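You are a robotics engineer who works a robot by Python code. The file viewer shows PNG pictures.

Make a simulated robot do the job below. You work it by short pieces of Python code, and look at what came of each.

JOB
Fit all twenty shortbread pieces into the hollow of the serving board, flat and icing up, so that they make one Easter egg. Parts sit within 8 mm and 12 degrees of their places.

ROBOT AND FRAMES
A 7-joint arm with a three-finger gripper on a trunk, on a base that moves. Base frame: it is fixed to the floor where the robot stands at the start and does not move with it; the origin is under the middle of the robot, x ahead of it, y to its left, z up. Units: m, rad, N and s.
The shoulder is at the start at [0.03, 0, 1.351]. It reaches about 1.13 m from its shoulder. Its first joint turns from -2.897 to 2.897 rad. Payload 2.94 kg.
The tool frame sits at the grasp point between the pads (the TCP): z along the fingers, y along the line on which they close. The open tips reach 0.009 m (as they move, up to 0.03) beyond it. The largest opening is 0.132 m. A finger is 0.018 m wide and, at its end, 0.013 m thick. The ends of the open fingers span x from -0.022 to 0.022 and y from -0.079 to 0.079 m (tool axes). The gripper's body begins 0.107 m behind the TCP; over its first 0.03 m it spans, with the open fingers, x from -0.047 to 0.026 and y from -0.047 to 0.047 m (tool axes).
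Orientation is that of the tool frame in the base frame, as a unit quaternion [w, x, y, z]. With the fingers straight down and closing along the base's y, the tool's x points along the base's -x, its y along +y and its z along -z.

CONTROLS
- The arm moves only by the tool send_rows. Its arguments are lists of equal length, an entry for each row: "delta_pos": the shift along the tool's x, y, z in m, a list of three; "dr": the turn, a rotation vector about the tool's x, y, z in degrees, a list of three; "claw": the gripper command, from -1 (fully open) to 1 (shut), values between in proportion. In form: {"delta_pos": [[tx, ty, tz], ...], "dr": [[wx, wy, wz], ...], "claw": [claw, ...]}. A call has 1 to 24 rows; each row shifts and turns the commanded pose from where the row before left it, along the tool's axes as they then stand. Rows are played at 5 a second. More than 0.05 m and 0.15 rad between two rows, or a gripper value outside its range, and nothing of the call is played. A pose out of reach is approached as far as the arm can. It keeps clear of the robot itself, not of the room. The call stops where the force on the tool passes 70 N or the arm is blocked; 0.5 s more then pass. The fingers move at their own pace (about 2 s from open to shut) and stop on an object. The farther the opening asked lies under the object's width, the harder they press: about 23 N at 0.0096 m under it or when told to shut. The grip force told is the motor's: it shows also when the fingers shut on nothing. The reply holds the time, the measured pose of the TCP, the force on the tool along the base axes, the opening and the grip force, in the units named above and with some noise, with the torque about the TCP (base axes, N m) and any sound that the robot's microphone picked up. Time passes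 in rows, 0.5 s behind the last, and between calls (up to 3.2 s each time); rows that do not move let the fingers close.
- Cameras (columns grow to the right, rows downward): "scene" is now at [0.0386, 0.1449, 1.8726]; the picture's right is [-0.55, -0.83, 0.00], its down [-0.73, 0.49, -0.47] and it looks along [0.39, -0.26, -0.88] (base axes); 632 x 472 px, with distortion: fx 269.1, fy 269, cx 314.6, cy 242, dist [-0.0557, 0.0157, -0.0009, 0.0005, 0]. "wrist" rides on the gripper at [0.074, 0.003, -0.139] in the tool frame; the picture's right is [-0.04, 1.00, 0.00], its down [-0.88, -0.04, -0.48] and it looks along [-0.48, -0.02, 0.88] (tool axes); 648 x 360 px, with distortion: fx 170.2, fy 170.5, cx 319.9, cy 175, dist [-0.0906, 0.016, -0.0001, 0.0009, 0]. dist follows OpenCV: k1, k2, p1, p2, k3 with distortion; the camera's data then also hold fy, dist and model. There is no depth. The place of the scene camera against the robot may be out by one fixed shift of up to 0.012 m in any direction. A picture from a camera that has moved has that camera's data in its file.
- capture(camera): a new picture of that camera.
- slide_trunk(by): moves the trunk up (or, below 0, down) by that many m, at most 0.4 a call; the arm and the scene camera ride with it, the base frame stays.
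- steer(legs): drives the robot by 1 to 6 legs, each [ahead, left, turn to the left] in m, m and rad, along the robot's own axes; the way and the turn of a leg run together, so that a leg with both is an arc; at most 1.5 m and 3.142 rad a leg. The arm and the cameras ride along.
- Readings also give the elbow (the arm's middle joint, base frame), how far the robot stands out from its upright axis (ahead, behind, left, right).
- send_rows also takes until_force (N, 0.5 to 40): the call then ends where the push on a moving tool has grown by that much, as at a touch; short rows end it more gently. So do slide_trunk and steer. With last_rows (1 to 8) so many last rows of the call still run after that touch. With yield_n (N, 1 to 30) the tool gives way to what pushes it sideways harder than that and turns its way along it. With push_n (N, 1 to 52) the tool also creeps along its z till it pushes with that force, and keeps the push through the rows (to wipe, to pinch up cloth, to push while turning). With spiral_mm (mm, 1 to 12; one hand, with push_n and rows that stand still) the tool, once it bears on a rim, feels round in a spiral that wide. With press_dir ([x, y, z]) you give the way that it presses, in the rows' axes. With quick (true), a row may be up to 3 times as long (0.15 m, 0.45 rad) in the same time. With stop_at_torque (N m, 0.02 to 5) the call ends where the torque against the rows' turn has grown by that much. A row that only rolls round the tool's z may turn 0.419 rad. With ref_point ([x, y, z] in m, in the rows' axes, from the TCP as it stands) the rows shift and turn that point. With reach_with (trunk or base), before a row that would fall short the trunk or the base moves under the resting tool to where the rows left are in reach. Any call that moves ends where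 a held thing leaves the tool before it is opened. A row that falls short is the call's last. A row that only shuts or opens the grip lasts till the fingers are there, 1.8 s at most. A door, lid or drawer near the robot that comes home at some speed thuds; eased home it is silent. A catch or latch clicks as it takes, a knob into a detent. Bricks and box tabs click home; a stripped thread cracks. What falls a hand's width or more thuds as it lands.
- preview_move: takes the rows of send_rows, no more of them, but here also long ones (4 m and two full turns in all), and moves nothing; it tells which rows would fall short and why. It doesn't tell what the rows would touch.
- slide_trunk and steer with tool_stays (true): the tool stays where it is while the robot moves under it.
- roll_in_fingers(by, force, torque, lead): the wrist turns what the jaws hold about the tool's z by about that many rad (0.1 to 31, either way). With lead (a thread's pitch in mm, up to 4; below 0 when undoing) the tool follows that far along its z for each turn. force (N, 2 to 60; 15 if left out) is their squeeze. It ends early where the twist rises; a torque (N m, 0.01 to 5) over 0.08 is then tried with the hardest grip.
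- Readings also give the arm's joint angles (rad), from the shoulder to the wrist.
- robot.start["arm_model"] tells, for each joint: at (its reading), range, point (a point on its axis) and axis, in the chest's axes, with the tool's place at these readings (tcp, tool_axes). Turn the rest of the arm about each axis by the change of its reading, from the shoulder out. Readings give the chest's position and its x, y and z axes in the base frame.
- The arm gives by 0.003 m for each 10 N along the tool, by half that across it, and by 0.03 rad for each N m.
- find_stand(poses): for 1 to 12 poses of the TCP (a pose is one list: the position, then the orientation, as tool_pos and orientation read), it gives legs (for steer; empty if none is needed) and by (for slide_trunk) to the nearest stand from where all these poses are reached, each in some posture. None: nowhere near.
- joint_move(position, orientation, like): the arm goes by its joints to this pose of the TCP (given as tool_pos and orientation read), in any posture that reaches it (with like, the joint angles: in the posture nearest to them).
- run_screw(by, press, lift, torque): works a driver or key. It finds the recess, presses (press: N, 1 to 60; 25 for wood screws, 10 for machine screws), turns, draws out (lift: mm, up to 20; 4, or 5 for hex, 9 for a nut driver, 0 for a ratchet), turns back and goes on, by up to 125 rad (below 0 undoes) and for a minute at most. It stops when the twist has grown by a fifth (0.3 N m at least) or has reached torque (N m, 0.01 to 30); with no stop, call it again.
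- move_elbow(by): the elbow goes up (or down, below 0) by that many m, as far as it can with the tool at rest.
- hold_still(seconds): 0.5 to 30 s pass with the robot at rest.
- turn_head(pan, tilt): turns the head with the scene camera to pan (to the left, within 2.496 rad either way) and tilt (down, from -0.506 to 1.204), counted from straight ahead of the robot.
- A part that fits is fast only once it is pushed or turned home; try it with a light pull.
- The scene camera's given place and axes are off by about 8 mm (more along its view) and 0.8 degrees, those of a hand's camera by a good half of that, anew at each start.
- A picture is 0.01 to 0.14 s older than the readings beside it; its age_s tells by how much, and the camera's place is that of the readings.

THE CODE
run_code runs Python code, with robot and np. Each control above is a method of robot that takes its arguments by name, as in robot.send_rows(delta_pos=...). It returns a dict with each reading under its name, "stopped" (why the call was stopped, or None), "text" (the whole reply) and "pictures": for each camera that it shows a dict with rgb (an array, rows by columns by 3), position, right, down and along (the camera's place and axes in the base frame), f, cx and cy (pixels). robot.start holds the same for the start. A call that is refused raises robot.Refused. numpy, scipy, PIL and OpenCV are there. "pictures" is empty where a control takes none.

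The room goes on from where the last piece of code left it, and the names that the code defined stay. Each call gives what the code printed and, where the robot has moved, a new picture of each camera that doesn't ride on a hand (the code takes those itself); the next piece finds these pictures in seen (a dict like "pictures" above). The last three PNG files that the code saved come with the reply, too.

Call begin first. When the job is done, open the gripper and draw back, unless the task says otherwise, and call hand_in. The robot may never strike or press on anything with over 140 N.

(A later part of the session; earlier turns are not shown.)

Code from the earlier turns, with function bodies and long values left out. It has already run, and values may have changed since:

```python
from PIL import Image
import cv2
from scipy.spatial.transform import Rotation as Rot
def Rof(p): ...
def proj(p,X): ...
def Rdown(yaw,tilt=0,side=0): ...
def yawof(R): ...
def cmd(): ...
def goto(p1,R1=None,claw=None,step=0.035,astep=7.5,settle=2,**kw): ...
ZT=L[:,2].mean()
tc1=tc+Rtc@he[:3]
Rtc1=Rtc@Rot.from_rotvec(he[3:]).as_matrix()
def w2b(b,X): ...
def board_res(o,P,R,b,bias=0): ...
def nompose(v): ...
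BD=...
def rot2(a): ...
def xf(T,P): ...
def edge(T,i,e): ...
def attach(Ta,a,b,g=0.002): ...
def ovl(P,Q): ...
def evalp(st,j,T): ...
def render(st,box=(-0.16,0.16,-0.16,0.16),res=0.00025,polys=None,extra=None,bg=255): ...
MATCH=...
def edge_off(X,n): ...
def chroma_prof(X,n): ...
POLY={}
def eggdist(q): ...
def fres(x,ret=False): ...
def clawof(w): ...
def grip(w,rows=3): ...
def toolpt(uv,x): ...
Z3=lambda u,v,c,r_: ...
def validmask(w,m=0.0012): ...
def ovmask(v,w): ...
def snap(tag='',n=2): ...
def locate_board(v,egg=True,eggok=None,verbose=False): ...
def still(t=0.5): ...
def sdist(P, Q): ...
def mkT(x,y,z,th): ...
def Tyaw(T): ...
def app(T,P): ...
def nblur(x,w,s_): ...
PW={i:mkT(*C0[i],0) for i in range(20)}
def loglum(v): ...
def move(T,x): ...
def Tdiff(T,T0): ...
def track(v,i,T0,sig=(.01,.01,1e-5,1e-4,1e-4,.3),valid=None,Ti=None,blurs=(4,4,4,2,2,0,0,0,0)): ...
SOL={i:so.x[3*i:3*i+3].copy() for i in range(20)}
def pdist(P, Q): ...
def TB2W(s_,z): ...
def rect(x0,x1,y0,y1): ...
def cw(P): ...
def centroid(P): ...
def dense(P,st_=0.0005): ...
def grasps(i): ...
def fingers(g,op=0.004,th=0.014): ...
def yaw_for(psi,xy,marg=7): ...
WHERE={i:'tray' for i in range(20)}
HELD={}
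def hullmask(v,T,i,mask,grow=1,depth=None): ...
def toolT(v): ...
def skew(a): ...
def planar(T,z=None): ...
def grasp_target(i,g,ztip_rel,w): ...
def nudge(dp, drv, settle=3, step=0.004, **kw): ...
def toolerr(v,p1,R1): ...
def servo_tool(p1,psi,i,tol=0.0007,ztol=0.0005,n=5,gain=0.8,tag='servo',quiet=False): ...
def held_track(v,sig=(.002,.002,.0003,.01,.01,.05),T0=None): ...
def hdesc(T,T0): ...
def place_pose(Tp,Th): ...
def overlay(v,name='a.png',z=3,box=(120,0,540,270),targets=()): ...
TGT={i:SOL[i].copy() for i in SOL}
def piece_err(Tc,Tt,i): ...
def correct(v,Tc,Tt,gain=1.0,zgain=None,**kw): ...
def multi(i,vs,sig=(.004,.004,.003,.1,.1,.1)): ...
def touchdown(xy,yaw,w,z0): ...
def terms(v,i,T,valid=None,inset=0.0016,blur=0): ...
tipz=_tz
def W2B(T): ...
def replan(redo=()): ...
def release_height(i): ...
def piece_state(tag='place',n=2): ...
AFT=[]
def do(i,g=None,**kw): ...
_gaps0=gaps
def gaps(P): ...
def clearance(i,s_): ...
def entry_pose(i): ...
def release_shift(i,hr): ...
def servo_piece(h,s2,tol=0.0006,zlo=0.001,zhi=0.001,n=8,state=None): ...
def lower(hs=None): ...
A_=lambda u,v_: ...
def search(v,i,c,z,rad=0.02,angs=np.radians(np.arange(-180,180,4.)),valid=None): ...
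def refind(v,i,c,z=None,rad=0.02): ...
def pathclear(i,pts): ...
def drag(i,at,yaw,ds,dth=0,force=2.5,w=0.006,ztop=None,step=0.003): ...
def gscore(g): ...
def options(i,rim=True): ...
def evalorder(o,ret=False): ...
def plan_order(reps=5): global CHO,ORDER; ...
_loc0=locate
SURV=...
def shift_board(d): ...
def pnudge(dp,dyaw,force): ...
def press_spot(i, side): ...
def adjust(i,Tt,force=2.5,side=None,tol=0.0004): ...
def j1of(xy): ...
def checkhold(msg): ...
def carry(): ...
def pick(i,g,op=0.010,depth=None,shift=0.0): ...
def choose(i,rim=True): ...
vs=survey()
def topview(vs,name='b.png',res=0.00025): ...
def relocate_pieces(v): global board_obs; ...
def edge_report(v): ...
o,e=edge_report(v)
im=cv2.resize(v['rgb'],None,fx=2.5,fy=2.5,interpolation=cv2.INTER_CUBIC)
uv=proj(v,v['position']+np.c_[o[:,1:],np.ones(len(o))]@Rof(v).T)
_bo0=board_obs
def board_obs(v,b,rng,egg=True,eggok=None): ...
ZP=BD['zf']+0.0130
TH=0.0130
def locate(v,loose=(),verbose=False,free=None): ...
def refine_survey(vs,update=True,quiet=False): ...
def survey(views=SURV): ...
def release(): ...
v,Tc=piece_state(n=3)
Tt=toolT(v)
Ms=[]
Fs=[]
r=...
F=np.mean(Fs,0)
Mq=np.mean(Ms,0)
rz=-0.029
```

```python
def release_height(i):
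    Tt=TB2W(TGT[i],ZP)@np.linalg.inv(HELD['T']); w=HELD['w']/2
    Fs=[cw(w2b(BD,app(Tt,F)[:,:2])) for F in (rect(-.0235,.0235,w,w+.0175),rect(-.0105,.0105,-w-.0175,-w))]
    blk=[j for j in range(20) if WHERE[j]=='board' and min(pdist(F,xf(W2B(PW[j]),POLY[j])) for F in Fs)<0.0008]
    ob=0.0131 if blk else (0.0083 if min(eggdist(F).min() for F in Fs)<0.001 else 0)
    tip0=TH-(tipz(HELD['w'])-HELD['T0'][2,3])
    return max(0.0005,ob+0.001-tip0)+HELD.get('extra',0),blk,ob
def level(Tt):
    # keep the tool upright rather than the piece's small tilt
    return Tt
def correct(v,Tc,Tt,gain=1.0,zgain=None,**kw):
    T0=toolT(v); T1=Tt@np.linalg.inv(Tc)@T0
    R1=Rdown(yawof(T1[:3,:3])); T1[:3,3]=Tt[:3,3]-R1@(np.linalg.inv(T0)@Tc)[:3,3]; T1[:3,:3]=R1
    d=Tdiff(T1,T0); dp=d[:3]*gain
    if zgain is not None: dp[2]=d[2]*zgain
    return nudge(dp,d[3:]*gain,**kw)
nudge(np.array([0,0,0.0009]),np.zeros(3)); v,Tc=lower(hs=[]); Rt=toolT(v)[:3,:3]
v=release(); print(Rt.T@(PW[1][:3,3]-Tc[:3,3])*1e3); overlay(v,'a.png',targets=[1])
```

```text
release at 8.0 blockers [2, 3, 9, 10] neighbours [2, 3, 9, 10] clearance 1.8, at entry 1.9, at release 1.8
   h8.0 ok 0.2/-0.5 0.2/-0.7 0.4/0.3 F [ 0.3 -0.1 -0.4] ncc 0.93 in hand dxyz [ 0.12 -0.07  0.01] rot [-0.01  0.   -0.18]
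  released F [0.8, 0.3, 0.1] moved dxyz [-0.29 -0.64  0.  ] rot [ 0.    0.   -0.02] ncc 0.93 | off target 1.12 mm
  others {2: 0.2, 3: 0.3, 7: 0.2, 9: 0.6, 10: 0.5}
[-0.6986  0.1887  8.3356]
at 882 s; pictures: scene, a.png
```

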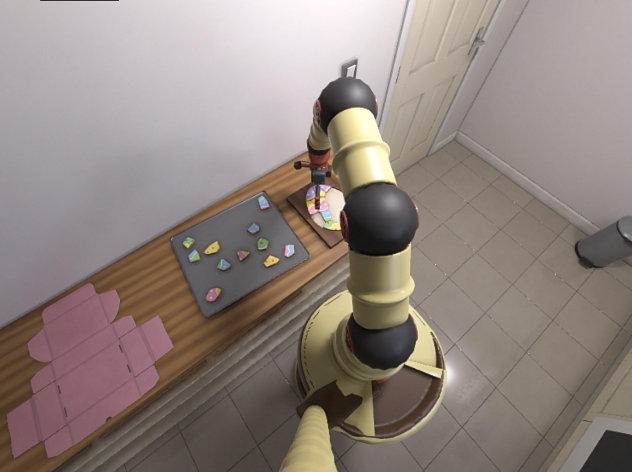

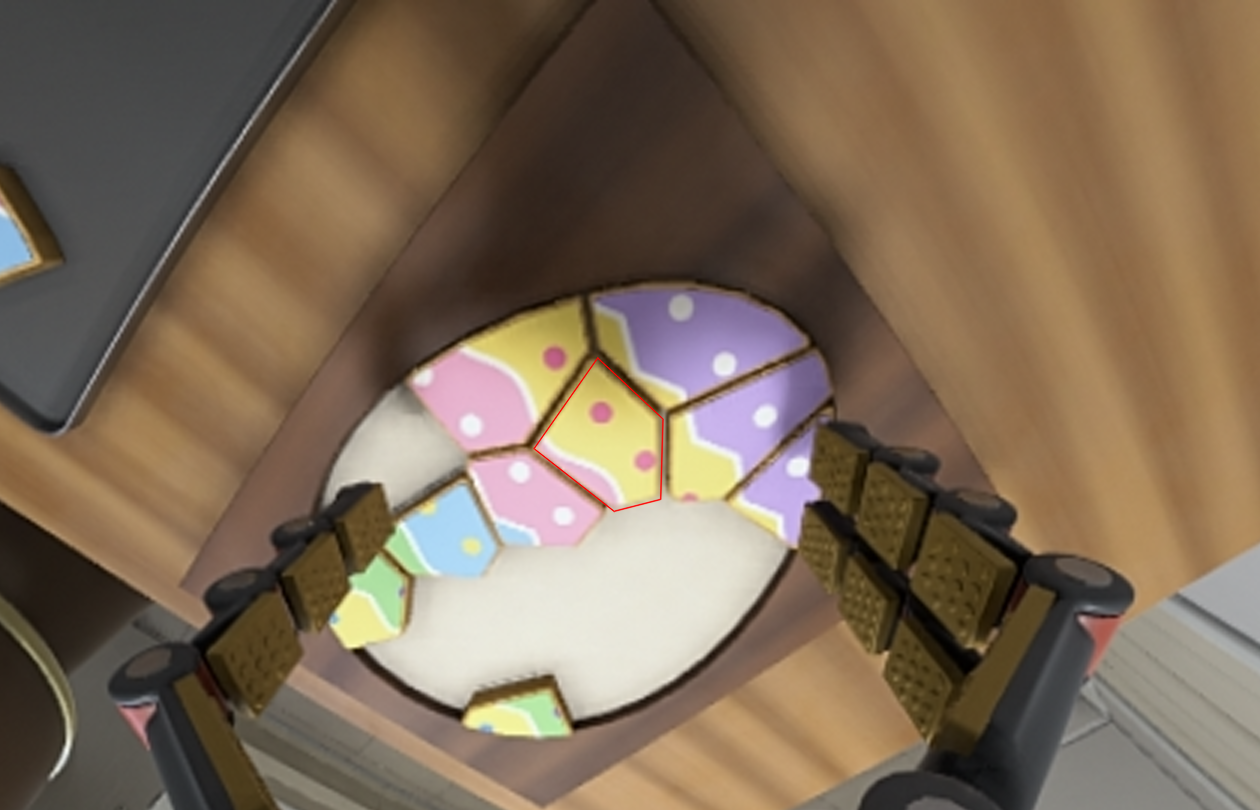

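```python
def release_shift(i,hr):
    Tt=TB2W(TGT[i],ZP)@np.linalg.inv(HELD['T']); c=app(HELD['T'],centroid(POLY[i]))[0]
    sx=-0.0001-np.clip(c/0.006,-1,1)*0.17*hr
    return rot2(-BD['th'])@(Tt[:3,:3]@np.array([sx,0.0,0]))[:2]
c=app(PW[4],centroid(POLY[4]))[:2]; WHERE[4]='hand'
drag(4,c+[-0.002,0.002],0,[np.array([-0.022,0.016])])
va=locate(snap('chk',3)); refind(va,4,PW[4][:2,3]+[-0.022,0.016],ZT); WHERE[4]='tray'
v=do(4,choose(4),depth=0.0057); overlay(v,'a.png',targets=[4])
```

```text
pressed [0.1, -0.8, 3.7] [0.8423, -0.1256, 0.925]
  dragged [1.5, -0.7, 3.1] [0.8208, -0.1108, 0.9242]
  refind 4 0.0001 [ 0.816 -0.113] 0.1 ncc 0.97
grasp 4 2 12.9 w74 m17 s0 c-0 cu-4 {8, 2, 3}
PIECE 4
  found dxyz [1.42 0.7  0.  ] rot [-0.   -0.    0.09] ncc 0.93
  at grasp [-0.66 -0.65  0.38] [0.25 0.2  0.19] sdz 0.30 [-0.5, 0.1, -0.2]
  closed w 73.8 (plan 73.9) force 7.2 dxyz [-0.71 -0.79  0.  ] rot [ 0.   -0.   -0.02] ncc 0.87 depth 5.16
  just lifted w 73.8 force 6.9 dxyz [ 0.04  0.01 -0.02] rot [ 0.   -0.   -0.15] ncc 0.87
  tightest [((10, -1), -0.2), ((10, -1), 0.0), ((10, -1), 0.4), ((9, -1), 0.4), ((9, -1), 0.6), ((7, 2), 0.7)]
  turned w 73.8 force 7.1 dxyz [-0.1  -0.01  0.  ] rot [ 0.01 -0.02 -0.19] ncc 0.80
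  carried w 73.8 force 6.6 dxyz [-0.04 -0.02  0.01] rot [ 0.01 -0.01 -0.11] ncc 0.91
  release at 6.3 blockers [2, 3, 8] neighbours [2, 7, 3, 8] clearance 1.2, at entry 1.3, at release 0.9
   h14.5 ok 1.9/-0.1 0.6/0.3 F [-0.4 -0.3  0.3] ncc 0.91 in hand dxyz [-0.05 -0.02  0.01] rot [ 0.01 -0.01 -0.03]
   h10.4 ok 0.3/-1.0 F [-0.2 -0.4 -1. ] ncc 0.91 in hand dxyz [-0.05 -0.02  0.01] rot [ 0.01 -0.   -0.04]
   h6.3 ok 1.0/0.3 F [-0.2  1.2 -0.8] ncc 0.91 in hand dxyz [-0.02 -0.02  0.  ] rot [ 0.01 -0.    0.01]
   h6.3 ok 0.3/0.4 F [-0.5 -0.2 -0.6] ncc 0.91 in hand dxyz [-0.04 -0.02  0.01] rot [ 0.01 -0.   -0.06]
  centre in hand [ 2.37  0.57 21.29]
  released F [-0.3, 0.0, -0.2] moved dxyz [-0.68 -0.02  0.  ] rot [0.   0.   0.98] ncc 0.85 | off target 1.28 mm
  others {2: 0.4, 7: 0.3, 8: 0.3, 17: 0.5}
  shift in tool axes [-0.1  -0.67] wall 83 s
at 942 s; pictures: scene, a.png
```

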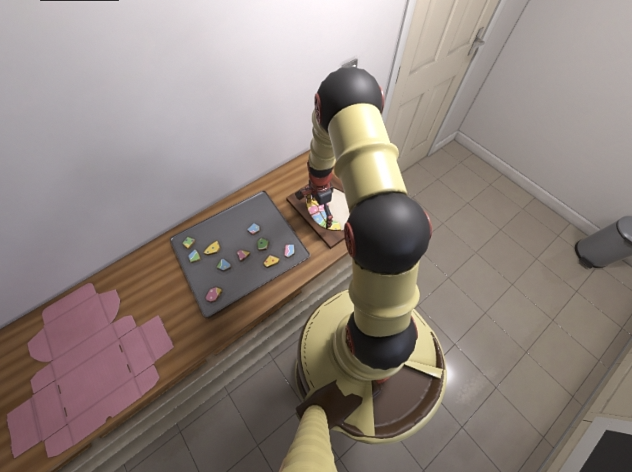

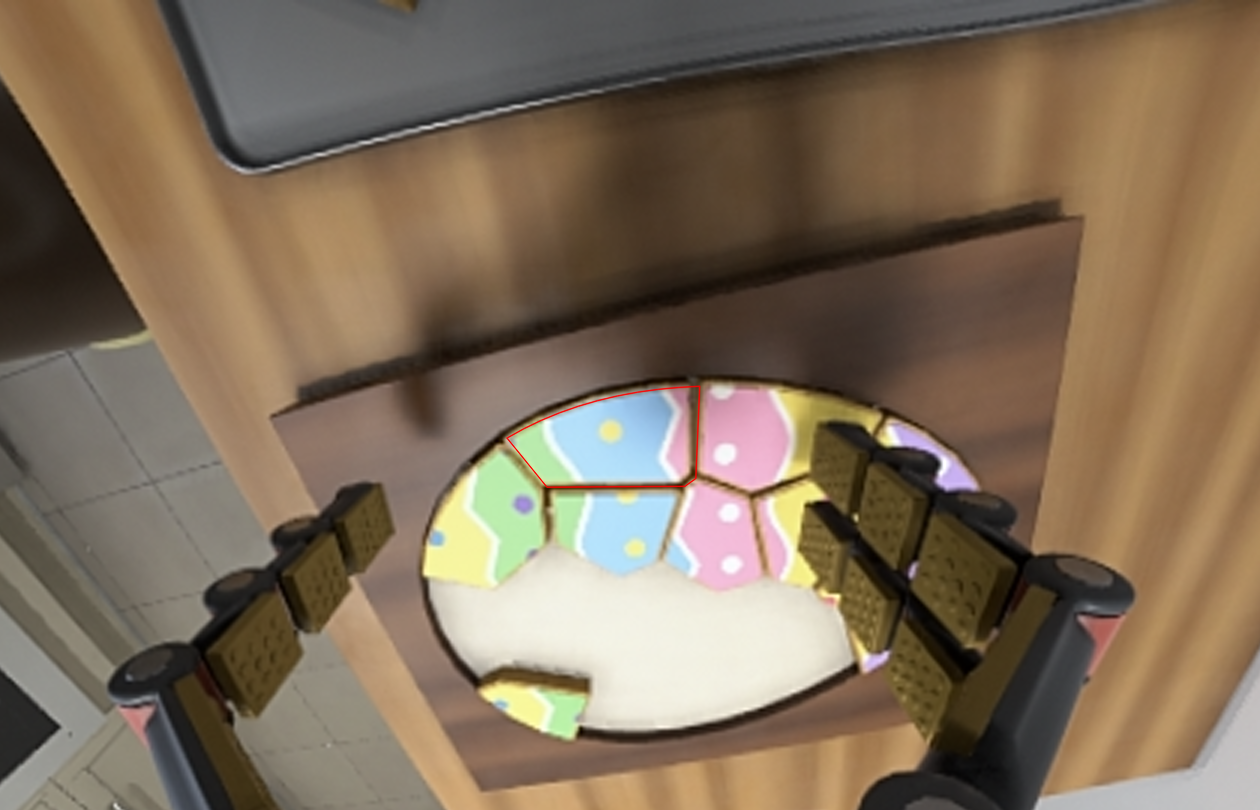

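```python
vs=survey(); replan(); topview(vs)
OPT={i:options(i) for i in range(20) if WHERE[i]=='tray'}; plan_order(3)
for i in OPT: print(i,[(g['e'],round(float(g['sc']),1),round(g['com']*1e3),sorted(g['bb'])) for g in sorted(OPT[i],key=lambda g:-g['sc'])[:5]])
```

```text
1 change 0.4  vs layout [-0.5  0.2] 1.0 deg | dz -0.0 tilt 0.8 ncc 0.97 n 5
   2 change 0.4  vs layout [-0.3  0.2] -0.0 deg | dz 0.1 tilt 0.4 ncc 0.97 n 5
   3 change 0.4  vs layout [-1.3  0.5] 0.5 deg | dz 0.2 tilt 0.4 ncc 0.96 n 5
   4 change 0.2  vs layout [-1.3  0.9] 1.4 deg | dz -0.2 tilt 0.7 ncc 0.91 n 5
   7 change 0.1  vs layout [ 0.2 -0.2] 0.7 deg | dz 0.1 tilt 0.1 ncc 0.93 n 5
   8 change 0.1  vs layout [-0.1 -1. ] 0.6 deg | dz 0.1 tilt 0.4 ncc 0.94 n 4
   9 change 0.1  vs layout [2.  1.2] 1.8 deg | dz 0.7 tilt 0.7 ncc 0.94 n 5
  10 change 0.1  vs layout [1.  2.4] 1.9 deg | dz 0.4 tilt 0.7 ncc 0.88 n 5
  16 change 0.1  vs layout [0.8 0.9] 1.2 deg | dz -0.1 tilt 0.4 ncc 0.96 n 5
  17 change 0.1  vs layout [ 0.9 -0.6] -0.1 deg | dz -0.4 tilt 1.7 ncc 0.90 n 4
  tightest [((10, -1), -0.2), ((10, -1), 0.0), ((9, -1), 0.4), ((10, -1), 0.4), ((9, -1), 0.6), ((7, 2), 0.7)]
12 direct 1  15.4 w45 m18 s0 c-0 cu4 set() {18, 19, 15}
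11 direct 4  14.8 w49 m13 s0 c-0 cu-3 set() {0, 19, 5, 13, 14, 15}
19 DROP 2  12.1 w50 m10 s0 c-1 cu-1 set() {5, 11, 12, 14, 15}
5 DROP 3  15.6 w39 m14 s0 c-0 cu-3 set() {0, 17, 11, 19}
15 DROP 3  13.0 w42 m16 s0 c4 cu-6 set() {2, 18, 12, 14}
18 DROP 1  15.2 w50 m12 s0 c-0 cu-4 set() {16, 12, 15}
14 DROP 2  9.3 w51 m7 s0 c-0 cu2 set() {2, 19, 7, 11, 13, 15}
6 direct 0 c 12.0 w43 m9 s0 c1 cu0 set() {0, 13}
13 DROP 1  15.2 w50 m16 s0 c-0 cu-1 set() {0, 6, 7, 8, 11, 14}
0 DROP 0  11.6 w36 m12 s2 c-0 cu6 set() {17, 11, 13, 6}
0 [(0, 11.6, 0, [6, 11, 13, 17]), (2, 11.4, 0, [5, 11, 13, 17]), (2, 11.0, -1, [13, 17]), (2, 10.7, -2, [6, 13, 17]), (0, 10.7, -1, [6, 11, 13, 14, 17])]
5 [(3, 15.6, 0, [0, 11, 17, 19]), (0, 14.6, -2, [11, 17, 19]), (1, 11.9, -3, [11]), (0, 11.8, -10, [17, 19]), (3, 10.3, -6, [11, 19])]
6 [(0, 12.0, 1, [0, 13]), (1, 7.1, 0, [8, 13, 17])]
11 [(0, 15.0, 0, [0, 5, 13, 15, 17, 19]), (4, 14.8, 0, [0, 5, 13, 14, 15, 19]), (0, 14.1, -3, [0, 13, 15, 17, 19]), (0, 13.1, -6, [0, 13, 15, 19]), (4, 13.0, -2, [0, 5, 13, 15, 19])]
12 [(1, 15.4, 0, [15, 18, 19]), (3, 14.4, 3, [18, 19]), (2, 12.6, -7, [15, 19]), (2, 11.2, -12, [11, 15, 19])]
13 [(1, 15.2, 0, [0, 6, 7, 8, 11, 14]), (3, 15.0, 0, [6, 7, 8, 11, 14]), (2, 14.6, 1, [0, 6, 7, 8, 14]), (1, 13.0, -4, [0, 7, 8, 11, 14]), (2, 12.9, 6, [0, 6, 7, 8])]
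14 [(2, 9.3, 0, [2, 7, 11, 13, 15, 19]), (4, 7.4, 4, [2, 7, 13, 15]), (4, 7.2, 3, [2, 7, 11, 13, 15]), (4, 4.5, 9, [1, 2, 7, 13, 15])]
15 [(3, 13.5, 6, [2, 9, 12, 14, 18]), (3, 13.2, 7, [2, 9, 14, 18]), (3, 13.0, 4, [2, 12, 14, 18]), (0, 8.9, 0, [1, 2, 12, 14, 18]), (3, 3.4, -1, [12, 14, 18])]
18 [(1, 15.2, 0, [12, 15, 16]), (3, 14.9, 2, [9, 12, 15, 16]), (1, 11.8, 7, [12, 15, 16, 19]), (0, 11.0, -6, [9, 12, 15, 16, 19])]
19 [(4, 12.8, 7, [5, 11, 12, 15]), (2, 12.1, -1, [5, 11, 12, 14, 15]), (2, 10.9, 2, [5, 11, 12]), (4, 7.1, 1, [5, 12, 15]), (0, 6.0, 4, [11, 12, 14, 15])]
at 962 s; pictures: scene, b.png
```

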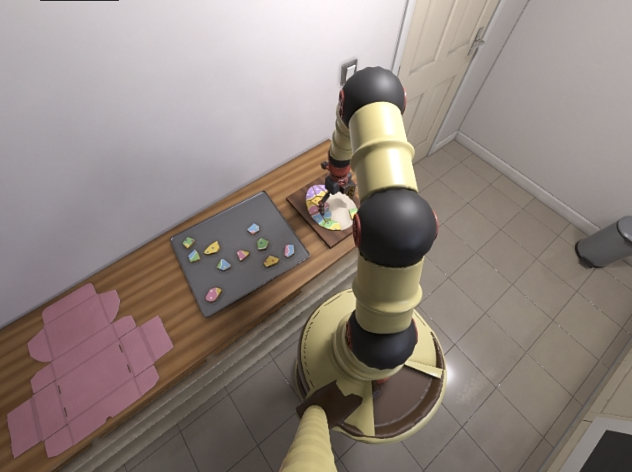

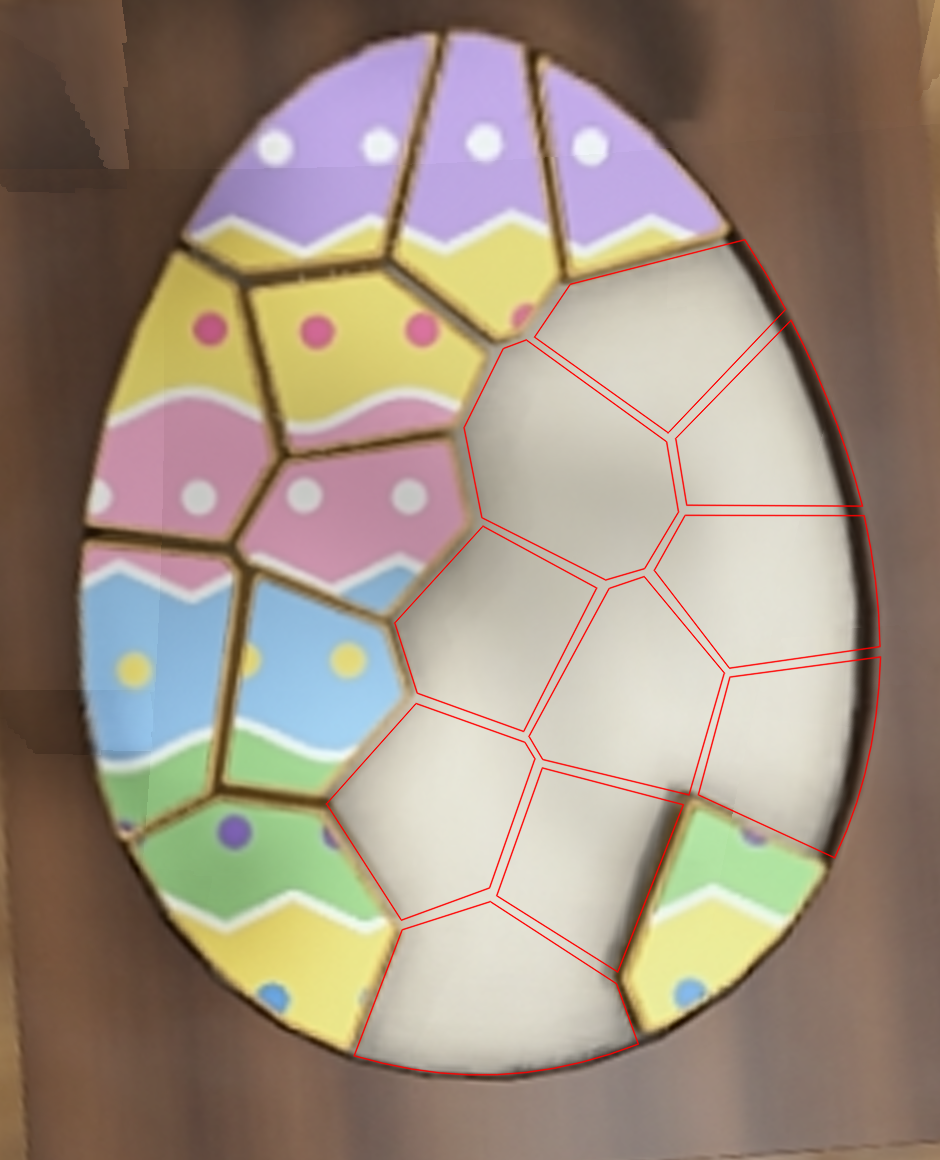

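```python
def gaps(P):
    g_,lab=_gaps0(P); return g_+np.array([0.0002 if l[1]<0 else -0.0005 for l in lab]),lab
DEPTH=0.0059
v=do(6,choose(6)); overlay(v,'a.png',targets=[6])
v=do(12,choose(12)); overlay(v,'b.png',targets=[12])
```

```text
grasp 6 0 12.0 w43 m9 s0 c1 cu0 set()
PIECE 6
  found dxyz [ 0.    0.1  -0.01] rot [ 0.01  0.   -0.08] ncc 0.97
  at grasp [ 0.15  0.22 -0.1 ] [ 0.38 -0.02 -0.05] sdz 0.10 [0.1, 0.3, -0.2]
  closed w 43.8 (plan 43.1) force 8.6 dxyz [-1.47  0.19 -0.  ] rot [0.   0.   0.86] ncc 0.79 depth 5.76
  just lifted w 43.8 force 9.5 dxyz [-0.    0.01  0.01] rot [0.   0.01 0.02] ncc 0.79
  tightest [((10, -1), 0.1), ((10, -1), 0.3), ((7, 2), 0.7), ((9, -1), 0.7), ((10, -1), 0.7), ((9, -1), 0.9)]
  turned w 43.8 force 9.1 dxyz [ 0.1   0.06 -0.  ] rot [-0.   -0.   -0.23] ncc 0.66
  carried w 43.8 force 8.4 dxyz [-0.01  0.09 -0.  ] rot [-0.    0.   -0.21] ncc 0.83
  release at 2.1 blockers [] neighbours [8, 17] clearance 1.2, at entry 1.3, at release 1.2
   h14.5 ok 3.0/0.5 0.8/0.6 0.9/1.0 0.6/-0.0 F [0.4 0.5 0.5] ncc 0.87 in hand dxyz [-0.02  0.08 -0.  ] rot [-0.    0.   -0.19]
   h10.4 ok 0.9/-0.3 0.4/0.1 F [-0.2 -0.3 -0.8] ncc 0.87 in hand dxyz [-0.03  0.07 -0.  ] rot [-0.    0.   -0.17]
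   h6.2 ok 0.6/0.3 0.5/-0.5 F [ 0.5 -0.5 -0.2] ncc 0.85 in hand dxyz [-0.04  0.08  0.  ] rot [-0.    0.01 -0.21]
   h2.1 ok 0.3/0.3 F [ 0.4 -0.7  0.4] ncc 0.86 in hand dxyz [-0.04  0.08  0.  ] rot [-0.    0.01 -0.18]
   h2.1 ok 0.8/0.5 0.4/0.6 F [-0.3  0.  -1.1] ncc 0.85 in hand dxyz [-0.03  0.08  0.  ] rot [-0.    0.01 -0.16]
  centre in hand [ 0.8  -0.97 23.28]
  released F [-0.5, -0.2, -0.6] moved dxyz [-0.26 -0.2   0.  ] rot [0.   0.   0.45] ncc 0.93 | off target 0.31 mm
  others {4: 0.6, 7: 0.3, 8: 0.4, 16: 0.2, 17: 0.3}
  shift in tool axes [0.2  0.26] wall 104 s
grasp 12 1 15.4 w45 m18 s0 c-0 cu4 set()
PIECE 12
  found dxyz [ 0.02  0.06 -0.  ] rot [-0.    0.   -0.43] ncc 0.86
  at grasp [-0.5   0.31 -0.44] [ 0.21  0.01 -0.12] sdz 0.17 [-0.1, 0.1, 0.1]
  closed w 46.4 (plan 45.2) force 9.7 dxyz [-0.44 -0.88  0.  ] rot [-0.    0.   -0.04] ncc 0.70 depth 5.56
  just lifted w 46.4 force 9.7 dxyz [ 0.11  0.08 -0.  ] rot [-0.   -0.   -0.24] ncc 0.72
  tightest [((10, -1), 0.1), ((10, -1), 0.3), ((7, 2), 0.7), ((9, -1), 0.7), ((10, -1), 0.7), ((9, -1), 0.9)]
  turned w 46.4 force 9.8 dxyz [0.39 0.19 0.  ] rot [-0.    0.   -0.59] ncc 0.72
  carried w 46.4 force 9.7 dxyz [0.17 0.12 0.  ] rot [-0.   -0.   -0.56] ncc 0.82
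  release at 1.9 blockers [] neighbours [] clearance 1.3, at entry 3.5, at release 1.4
   h10.5 ok 2.0/0.2 1.0/0.2 0.7/1.2 0.4/-0.1 F [-0.9  0.9 -0.1] ncc 0.81 in hand dxyz [ 0.16  0.1  -0.  ] rot [-0.   -0.01 -0.54]
   h6.2 ok 0.5/1.0 F [ 0.2 -0.4  0.2] ncc 0.81 in hand dxyz [ 0.2   0.14 -0.  ] rot [-0.   -0.   -0.58]
   h1.9 ok 0.7/-0.3 F [ 0.1  0.1 -0.7] ncc 0.82 in hand dxyz [0.23 0.17 0.  ] rot [-0.    0.   -0.64]
   h1.9 ok 1.6/-0.5 0.7/-0.5 0.5/0.3 F [0.5 0.3 0. ] ncc 0.82 in hand dxyz [0.22 0.13 0.  ] rot [-0.   -0.   -0.55]
  centre in hand [-0.36 -0.01 23.33]
  released F [-0.4, 0.0, -0.5] moved dxyz [-0.54 -0.13  0.  ] rot [ 0.    0.   -0.93] ncc 0.95 | off target 1.08 mm
  others {1: 0.1, 2: 0.1, 3: 0.1, 10: 0.1, 17: 0.1}
  shift in tool axes [ 0.29 -0.48] wall 88 s
at 1073 s; pictures: scene, a.png, b.png
```

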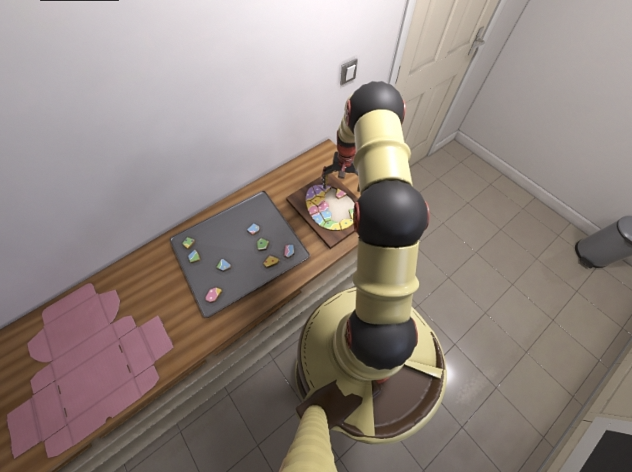

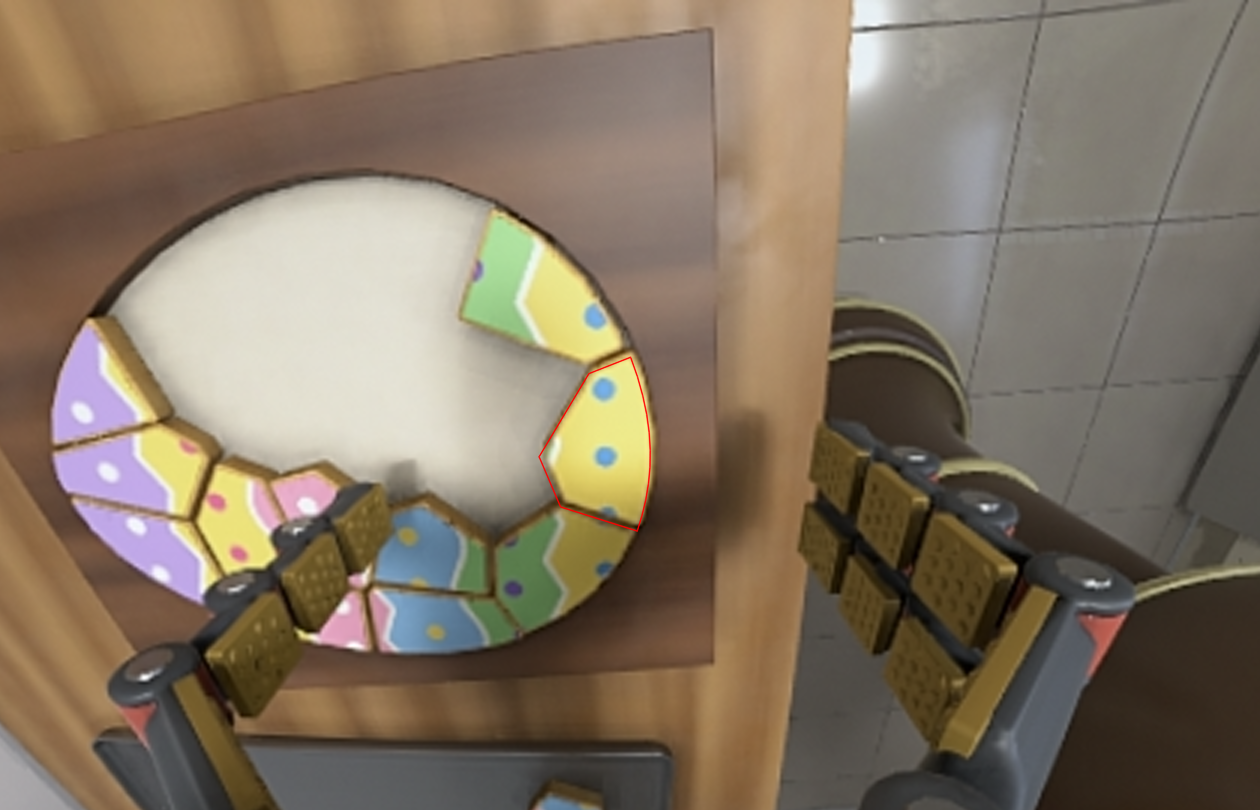

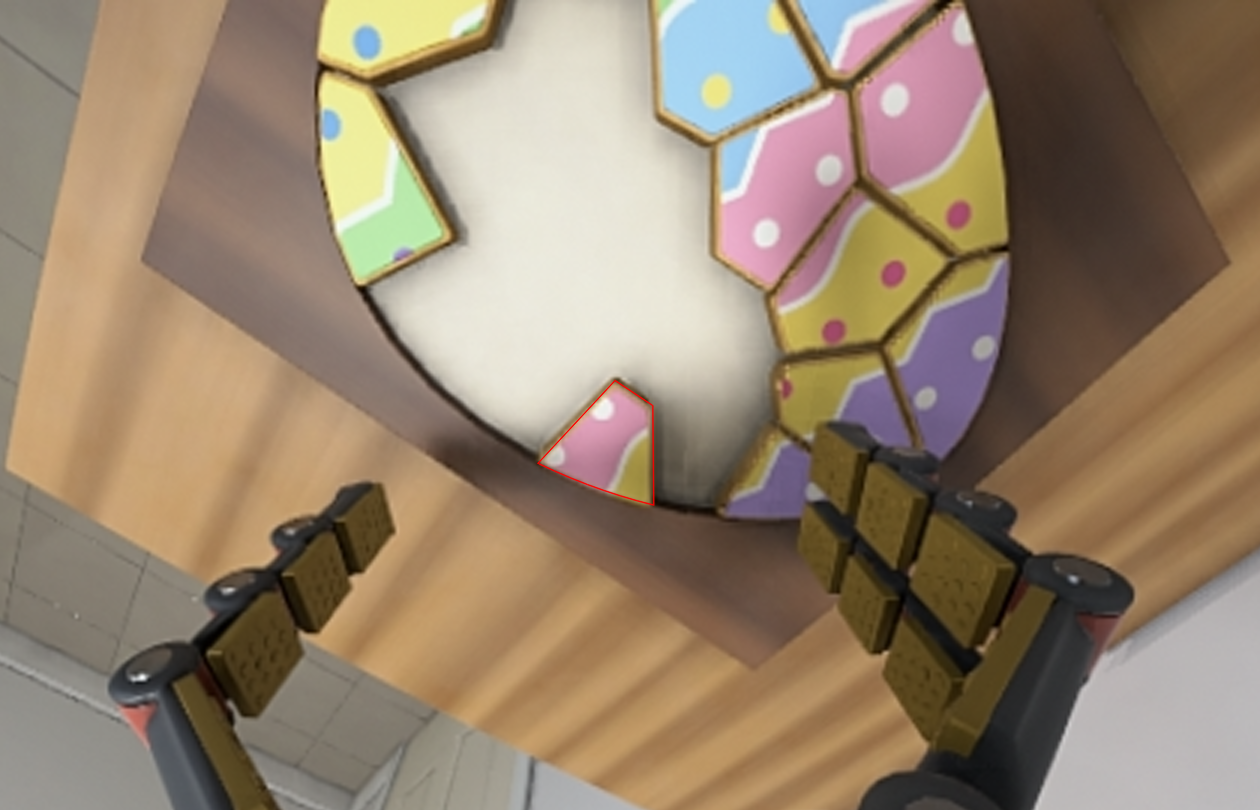

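```python
v=do(18,choose(18),depth=0.0057); overlay(v,'a.png',targets=[18])
v=do(5,choose(5)); overlay(v,'b.png',targets=[5])
```

```text
grasp 18 1 15.2 w50 m12 s0 c-0 cu-4 {16, 12}
PIECE 18
  found dxyz [-0.05  0.06  0.  ] rot [ 0.   -0.   -0.11] ncc 0.90
  at grasp [ 0.04 -0.09 -0.21] [-0.07  0.04 -0.08] sdz 0.23 [0.6, 0.6, 0.3]
  closed w 51.5 (plan 50.4) force 8.9 dxyz [-0.52  0.73 -0.  ] rot [-0.    0.   -0.76] ncc 0.78 depth 5.41
  just lifted w 51.5 force 8.5 dxyz [0.04 0.06 0.  ] rot [-0.   -0.01 -0.21] ncc 0.77
  tightest [((10, -1), 0.1), ((10, -1), 0.3), ((7, 2), 0.7), ((9, -1), 0.7), ((10, -1), 0.7), ((9, -1), 0.9)]
  turned w 51.5 force 8.1 dxyz [ 0.15  0.16 -0.01] rot [-0.   -0.02 -0.67] ncc 0.82
  carried w 51.5 force 9.6 dxyz [ 0.16  0.15 -0.01] rot [-0.01 -0.02 -0.69] ncc 0.90
  release at 6.5 blockers [12, 16] neighbours [12, 9, 16] clearance 1.5, at entry 2.2, at release 1.4
   h14.5 ok 3.5/-0.3 1.2/-0.6 0.6/-0.5 F [-0.2 -0.1 -1.1] ncc 0.92 in hand dxyz [ 0.15  0.16 -0.  ] rot [-0.01 -0.02 -0.67]
   h10.5 ok 0.9/0.9 0.3/-0.4 F [-0.5  0.2 -0.8] ncc 0.92 in hand dxyz [ 0.16  0.16 -0.  ] rot [-0.   -0.01 -0.7 ]
   h6.5 ok 0.3/0.3 F [-0.2  0.6 -0.6] ncc 0.92 in hand dxyz [ 0.15  0.16 -0.  ] rot [-0.   -0.01 -0.7 ]
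   h6.5 ok 0.8/-0.1 0.6/0.6 0.6/0.6 0.4/0.4 F [0.  0.2 0.2] ncc 0.91 in hand dxyz [ 0.15  0.15 -0.  ] rot [-0.   -0.01 -0.67]
  centre in hand [ 0.17 -0.52 23.32]
  released F [-0.3, -0.1, -0.5] moved dxyz [ 0.49 -0.4   0.  ] rot [0.   0.   0.08] ncc 0.96 | off target 0.77 mm
  others {1: 0.1, 6: 0.4, 8: 0.2, 9: 0.3, 10: 0.2, 12: 0.2, 16: 0.2, 17: 0.1}
  shift in tool axes [ 0.02 -0.68] wall 108 s
grasp 5 3 15.6 w39 m14 s0 c-0 cu-3 {17}
PIECE 5
  found dxyz [ 0.07  0.18 -0.  ] rot [ 0.   0.  -0.1] ncc 0.80
  at grasp [ 0.03 -0.34 -0.43] [ 0.14  0.09 -0.04] sdz 0.17 [0.5, -0.1, 0.4]
  closed w 39.5 (plan 38.9) force 9.4 dxyz [ 0.21 -0.86 -0.  ] rot [ 0.   -0.    0.69] ncc 0.69 depth 5.76
  just lifted w 39.5 force 9.4 dxyz [ 0. -0.  0.] rot [-0. -0. -0.] ncc 0.68
  tightest [((10, -1), 0.1), ((10, -1), 0.3), ((7, 2), 0.7), ((9, -1), 0.7), ((10, -1), 0.7), ((9, -1), 0.9)]
  turned w 39.5 force 9.3 dxyz [ 0.06  0.17 -0.  ] rot [-0.   -0.01  0.13] ncc 0.91
  carried w 39.5 force 9.4 dxyz [ 0.01  0.05 -0.  ] rot [ 0.   -0.01  0.1 ] ncc 0.86
  release at 6.9 blockers [17] neighbours [17] clearance 1.0, at entry 3.2, at release 1.0
   h14.5 ok 1.3/-0.8 0.6/0.3 F [ 0.4  0.1 -0.3] ncc 0.88 in hand dxyz [ 0.01  0.05 -0.  ] rot [-0.   -0.01  0.1 ]
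   h10.7 ok 0.3/-0.3 F [0.3 0.3 0.1] ncc 0.87 in hand dxyz [ 0.    0.05 -0.  ] rot [ 0.   -0.01  0.12]
   h6.9 ok 1.1/0.8 F [0.4 0.8 0. ] ncc 0.87 in hand dxyz [ 0.01  0.07 -0.  ] rot [-0.   -0.01  0.11]
   h6.9 ok 1.6/0.8 1.1/-0.2 0.8/-0.5 0.5/0.7 F [0.8 0.  0.7] ncc 0.87 in hand dxyz [-0.    0.06 -0.  ] rot [-0.   -0.01  0.08]
  centre in hand [-0.33 -1.04 23.44]
  released F [0.0, 0.5, 0.1] moved dxyz [0.07 0.31 0.  ] rot [ 0.   0.  -0.6] ncc 0.96 | off target 0.96 mm
  others {4: 0.1, 6: 0.3, 7: 0.1, 8: 0.2, 9: 0.2, 12: 0.1, 16: 0.5, 17: 0.3, 18: 0.3}
  shift in tool axes [0.03 0.31] wall 100 s
at 1181 s; pictures: scene, a.png, b.png
```

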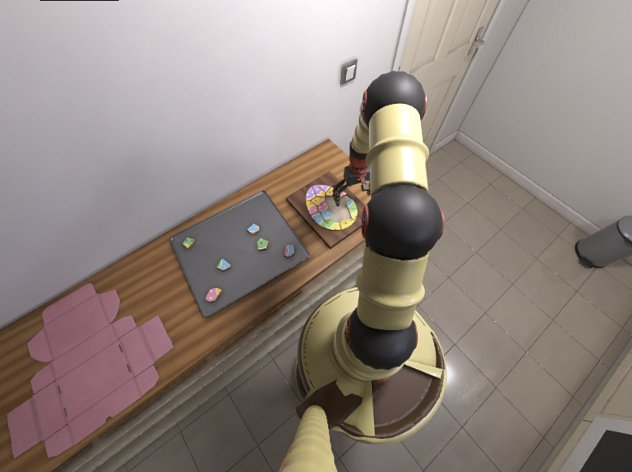

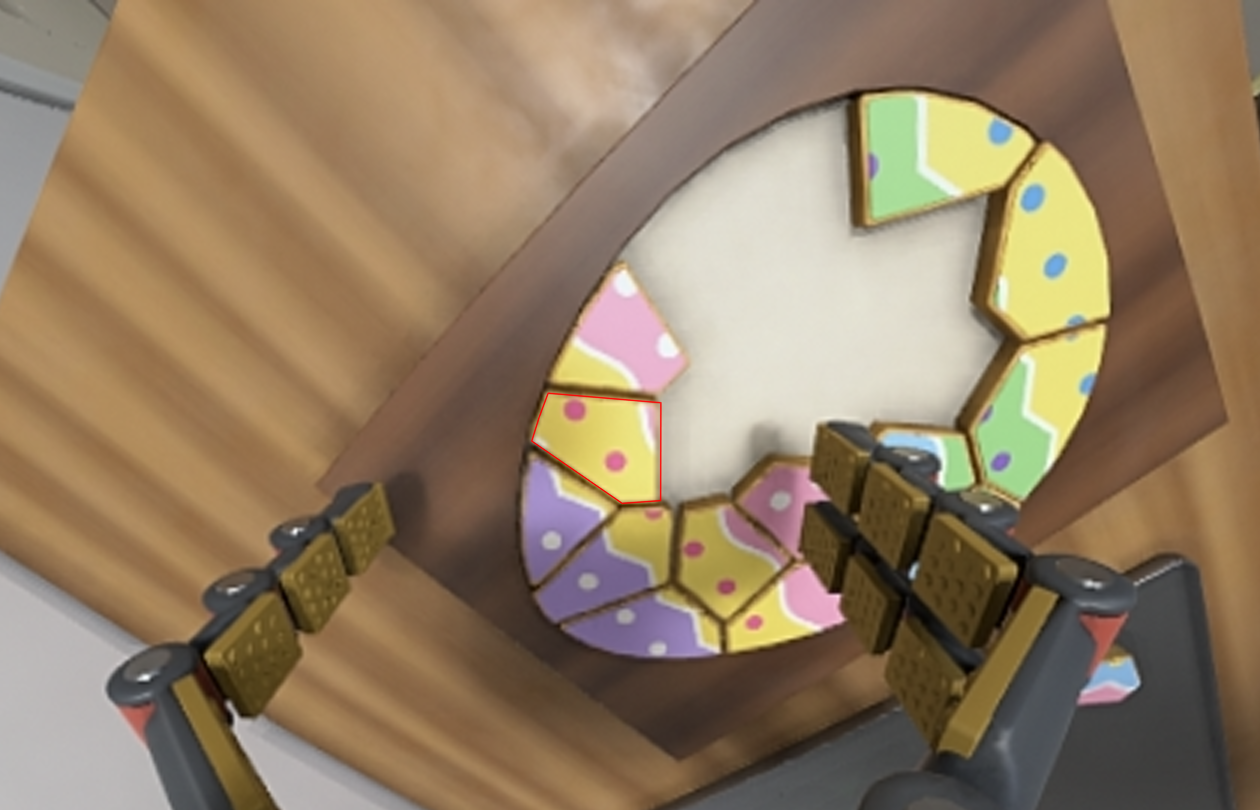

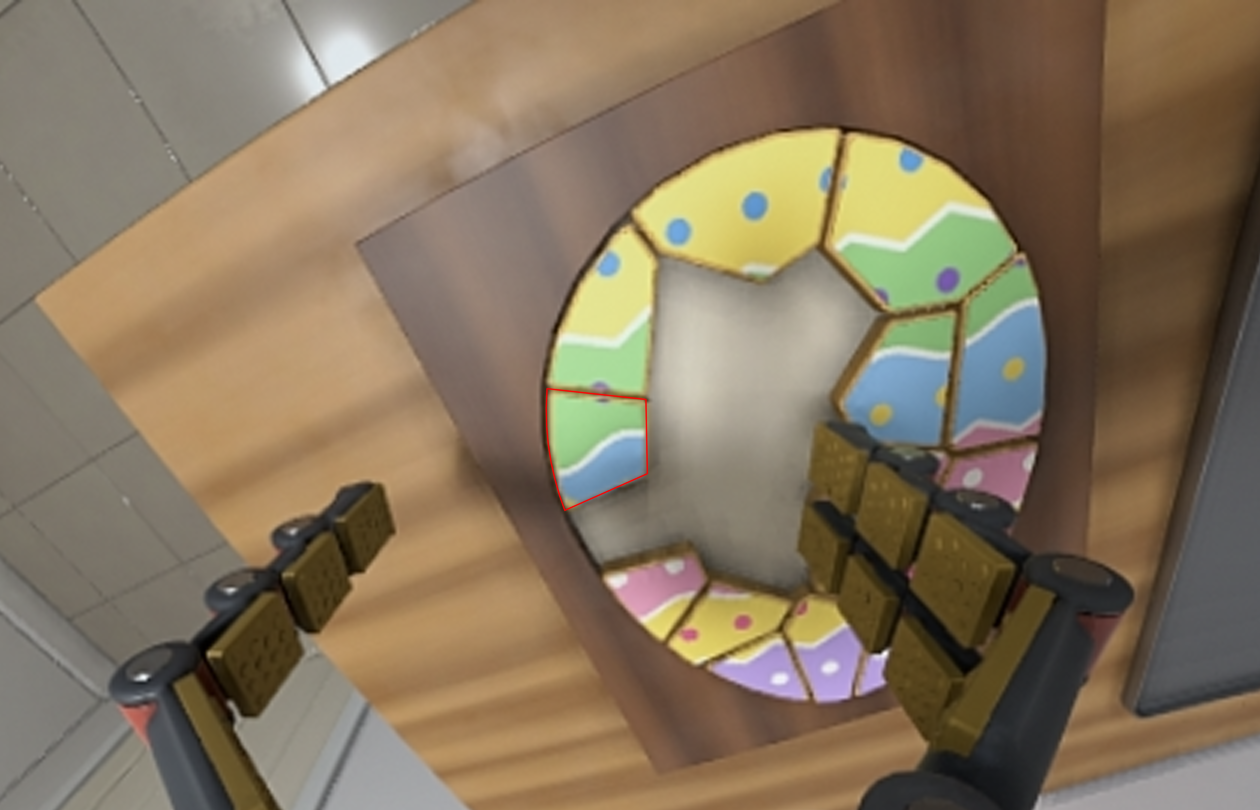

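```python
vs=survey(); replan()
v=do(19,choose(19),depth=0.0057); overlay(v,'a.png',targets=[19]); replan()
```

```text
1 change 0.1  vs layout [-0.6  0.2] 0.9 deg | dz -0.1 tilt 1.0 ncc 0.97 n 5
   2 change 0.1  vs layout [-0.4  0.2] -0.1 deg | dz 0.0 tilt 0.2 ncc 0.97 n 5
   3 change 0.1  vs layout [-1.3  0.5] 0.5 deg | dz 0.2 tilt 0.3 ncc 0.96 n 5
   4 change 0.2  vs layout [-1.3  1. ] 1.3 deg | dz -0.2 tilt 0.9 ncc 0.89 n 5
   5 change 0.3  vs layout [ 0.6 -0.3] -0.7 deg | dz -0.3 tilt 0.9 ncc 0.81 n 3
   6 change 0.5  vs layout [-0.8 -0.4] 0.1 deg | dz -0.2 tilt 0.4 ncc 0.94 n 4
   7 change 0.1  vs layout [ 0.1 -0.2] 0.8 deg | dz -0.2 tilt 0.2 ncc 0.92 n 5
   8 change 0.2  vs layout [-0.1 -0.8] 0.6 deg | dz 0.0 tilt 0.3 ncc 0.94 n 4
   9 change 0.2  vs layout [1.9 1.2] 1.8 deg | dz 0.8 tilt 0.8 ncc 0.95 n 5
  10 change 0.1  vs layout [0.9 2.4] 1.9 deg | dz 0.5 tilt 0.7 ncc 0.90 n 5
  12 change 0.2  vs layout [ 0.4 -0.8] -1.1 deg | dz -0.2 tilt 1.0 ncc 0.92 n 5
  16 change 0.2  vs layout [0.7 0.9] 1.2 deg | dz -0.1 tilt 0.3 ncc 0.96 n 5
  17 change 0.5  vs layout [ 0.6 -0.3] 0.1 deg | dz -0.5 tilt 1.8 ncc 0.90 n 4
  18 change 0.3  vs layout [ 0.7 -0.5] -0.3 deg | dz 0.1 tilt 0.9 ncc 0.96 n 5
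  tightest [((10, -1), 0.2), ((10, -1), 0.4), ((7, 2), 0.6), ((10, -1), 0.8), ((9, -1), 0.8), ((4, -1), 0.9)]
grasp 19 2 12.1 w50 m10 s0 c-1 cu-1 {12, 5}
PIECE 19
  found dxyz [-1.29  0.11  0.01] rot [ 0.01 -0.    0.14] ncc 0.94
  at grasp [-0.52  0.16 -0.1 ] [ 0.13 -0.36  0.06] sdz 0.45 [1.1, -0.5, 0.1]
  closed w 50.7 (plan 49.9) force 7.8 dxyz [ 0.06 -0.5   0.  ] rot [ 0.   -0.   -0.41] ncc 0.89 depth 4.02
  just lifted w 50.7 force 8.1 dxyz [ 0.01 -0.   -0.02] rot [ 0.   -0.02  0.06] ncc 0.88
  tightest [((10, -1), 0.2), ((10, -1), 0.4), ((7, 2), 0.6), ((10, -1), 0.8), ((9, -1), 0.8), ((4, -1), 0.9)]
  turned w 50.7 force 7.4 dxyz [ 0.04  0.   -0.02] rot [ 0.   -0.02 -0.09] ncc 0.96
  carried w 50.7 force 8.0 dxyz [ 0.04  0.   -0.01] rot [ 0.01 -0.02 -0.03] ncc 0.96
  release at 5.1 blockers [5, 12] neighbours [12, 5] clearance 1.4, at entry 1.7, at release 1.2
   h14.5 ok 1.9/-0.5 0.6/-0.4 F [ 0.2  0.  -0.8] ncc 0.95 in hand dxyz [ 0.05  0.   -0.02] rot [ 0.01 -0.02 -0.01]
   h9.8 ok 0.4/-0.5 F [ 0.1  0.3 -0.4] ncc 0.96 in hand dxyz [ 0.04  0.02 -0.02] rot [ 0.   -0.02  0.  ]
   h5.1 ok 0.2/0.4 F [-0.5  0.1 -0.4] ncc 0.96 in hand dxyz [ 0.03  0.02 -0.02] rot [ 0.01 -0.02 -0.01]
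   h5.1 ok 0.5/-0.7 1.0/-0.7 0.1/0.0 F [0.7 0.6 0.2] ncc 0.96 in hand dxyz [ 0.02  0.02 -0.02] rot [ 0.   -0.02  0.  ]
  centre in hand [ 0.58 -0.52 24.68]
  released F [-0.2, 0.8, 0.1] moved dxyz [0.99 0.   0.  ] rot [ 0.    0.   -0.29] ncc 0.95 | off target 0.83 mm
  others {1: 0.1, 2: 0.4, 3: 0.3, 5: 0.2, 6: 0.0, 9: 0.1, 12: 0.4, 16: 0.2, 17: 0.0, 18: 0.2}
  shift in tool axes [-0.77 -0.63] wall 82 s
  tightest [((10, -1), 0.2), ((10, -1), 0.4), ((7, 2), 0.6), ((10, -1), 0.8), ((9, -1), 0.8), ((19, 12), 0.9)]
at 1245 s; pictures: scene, a.png
```

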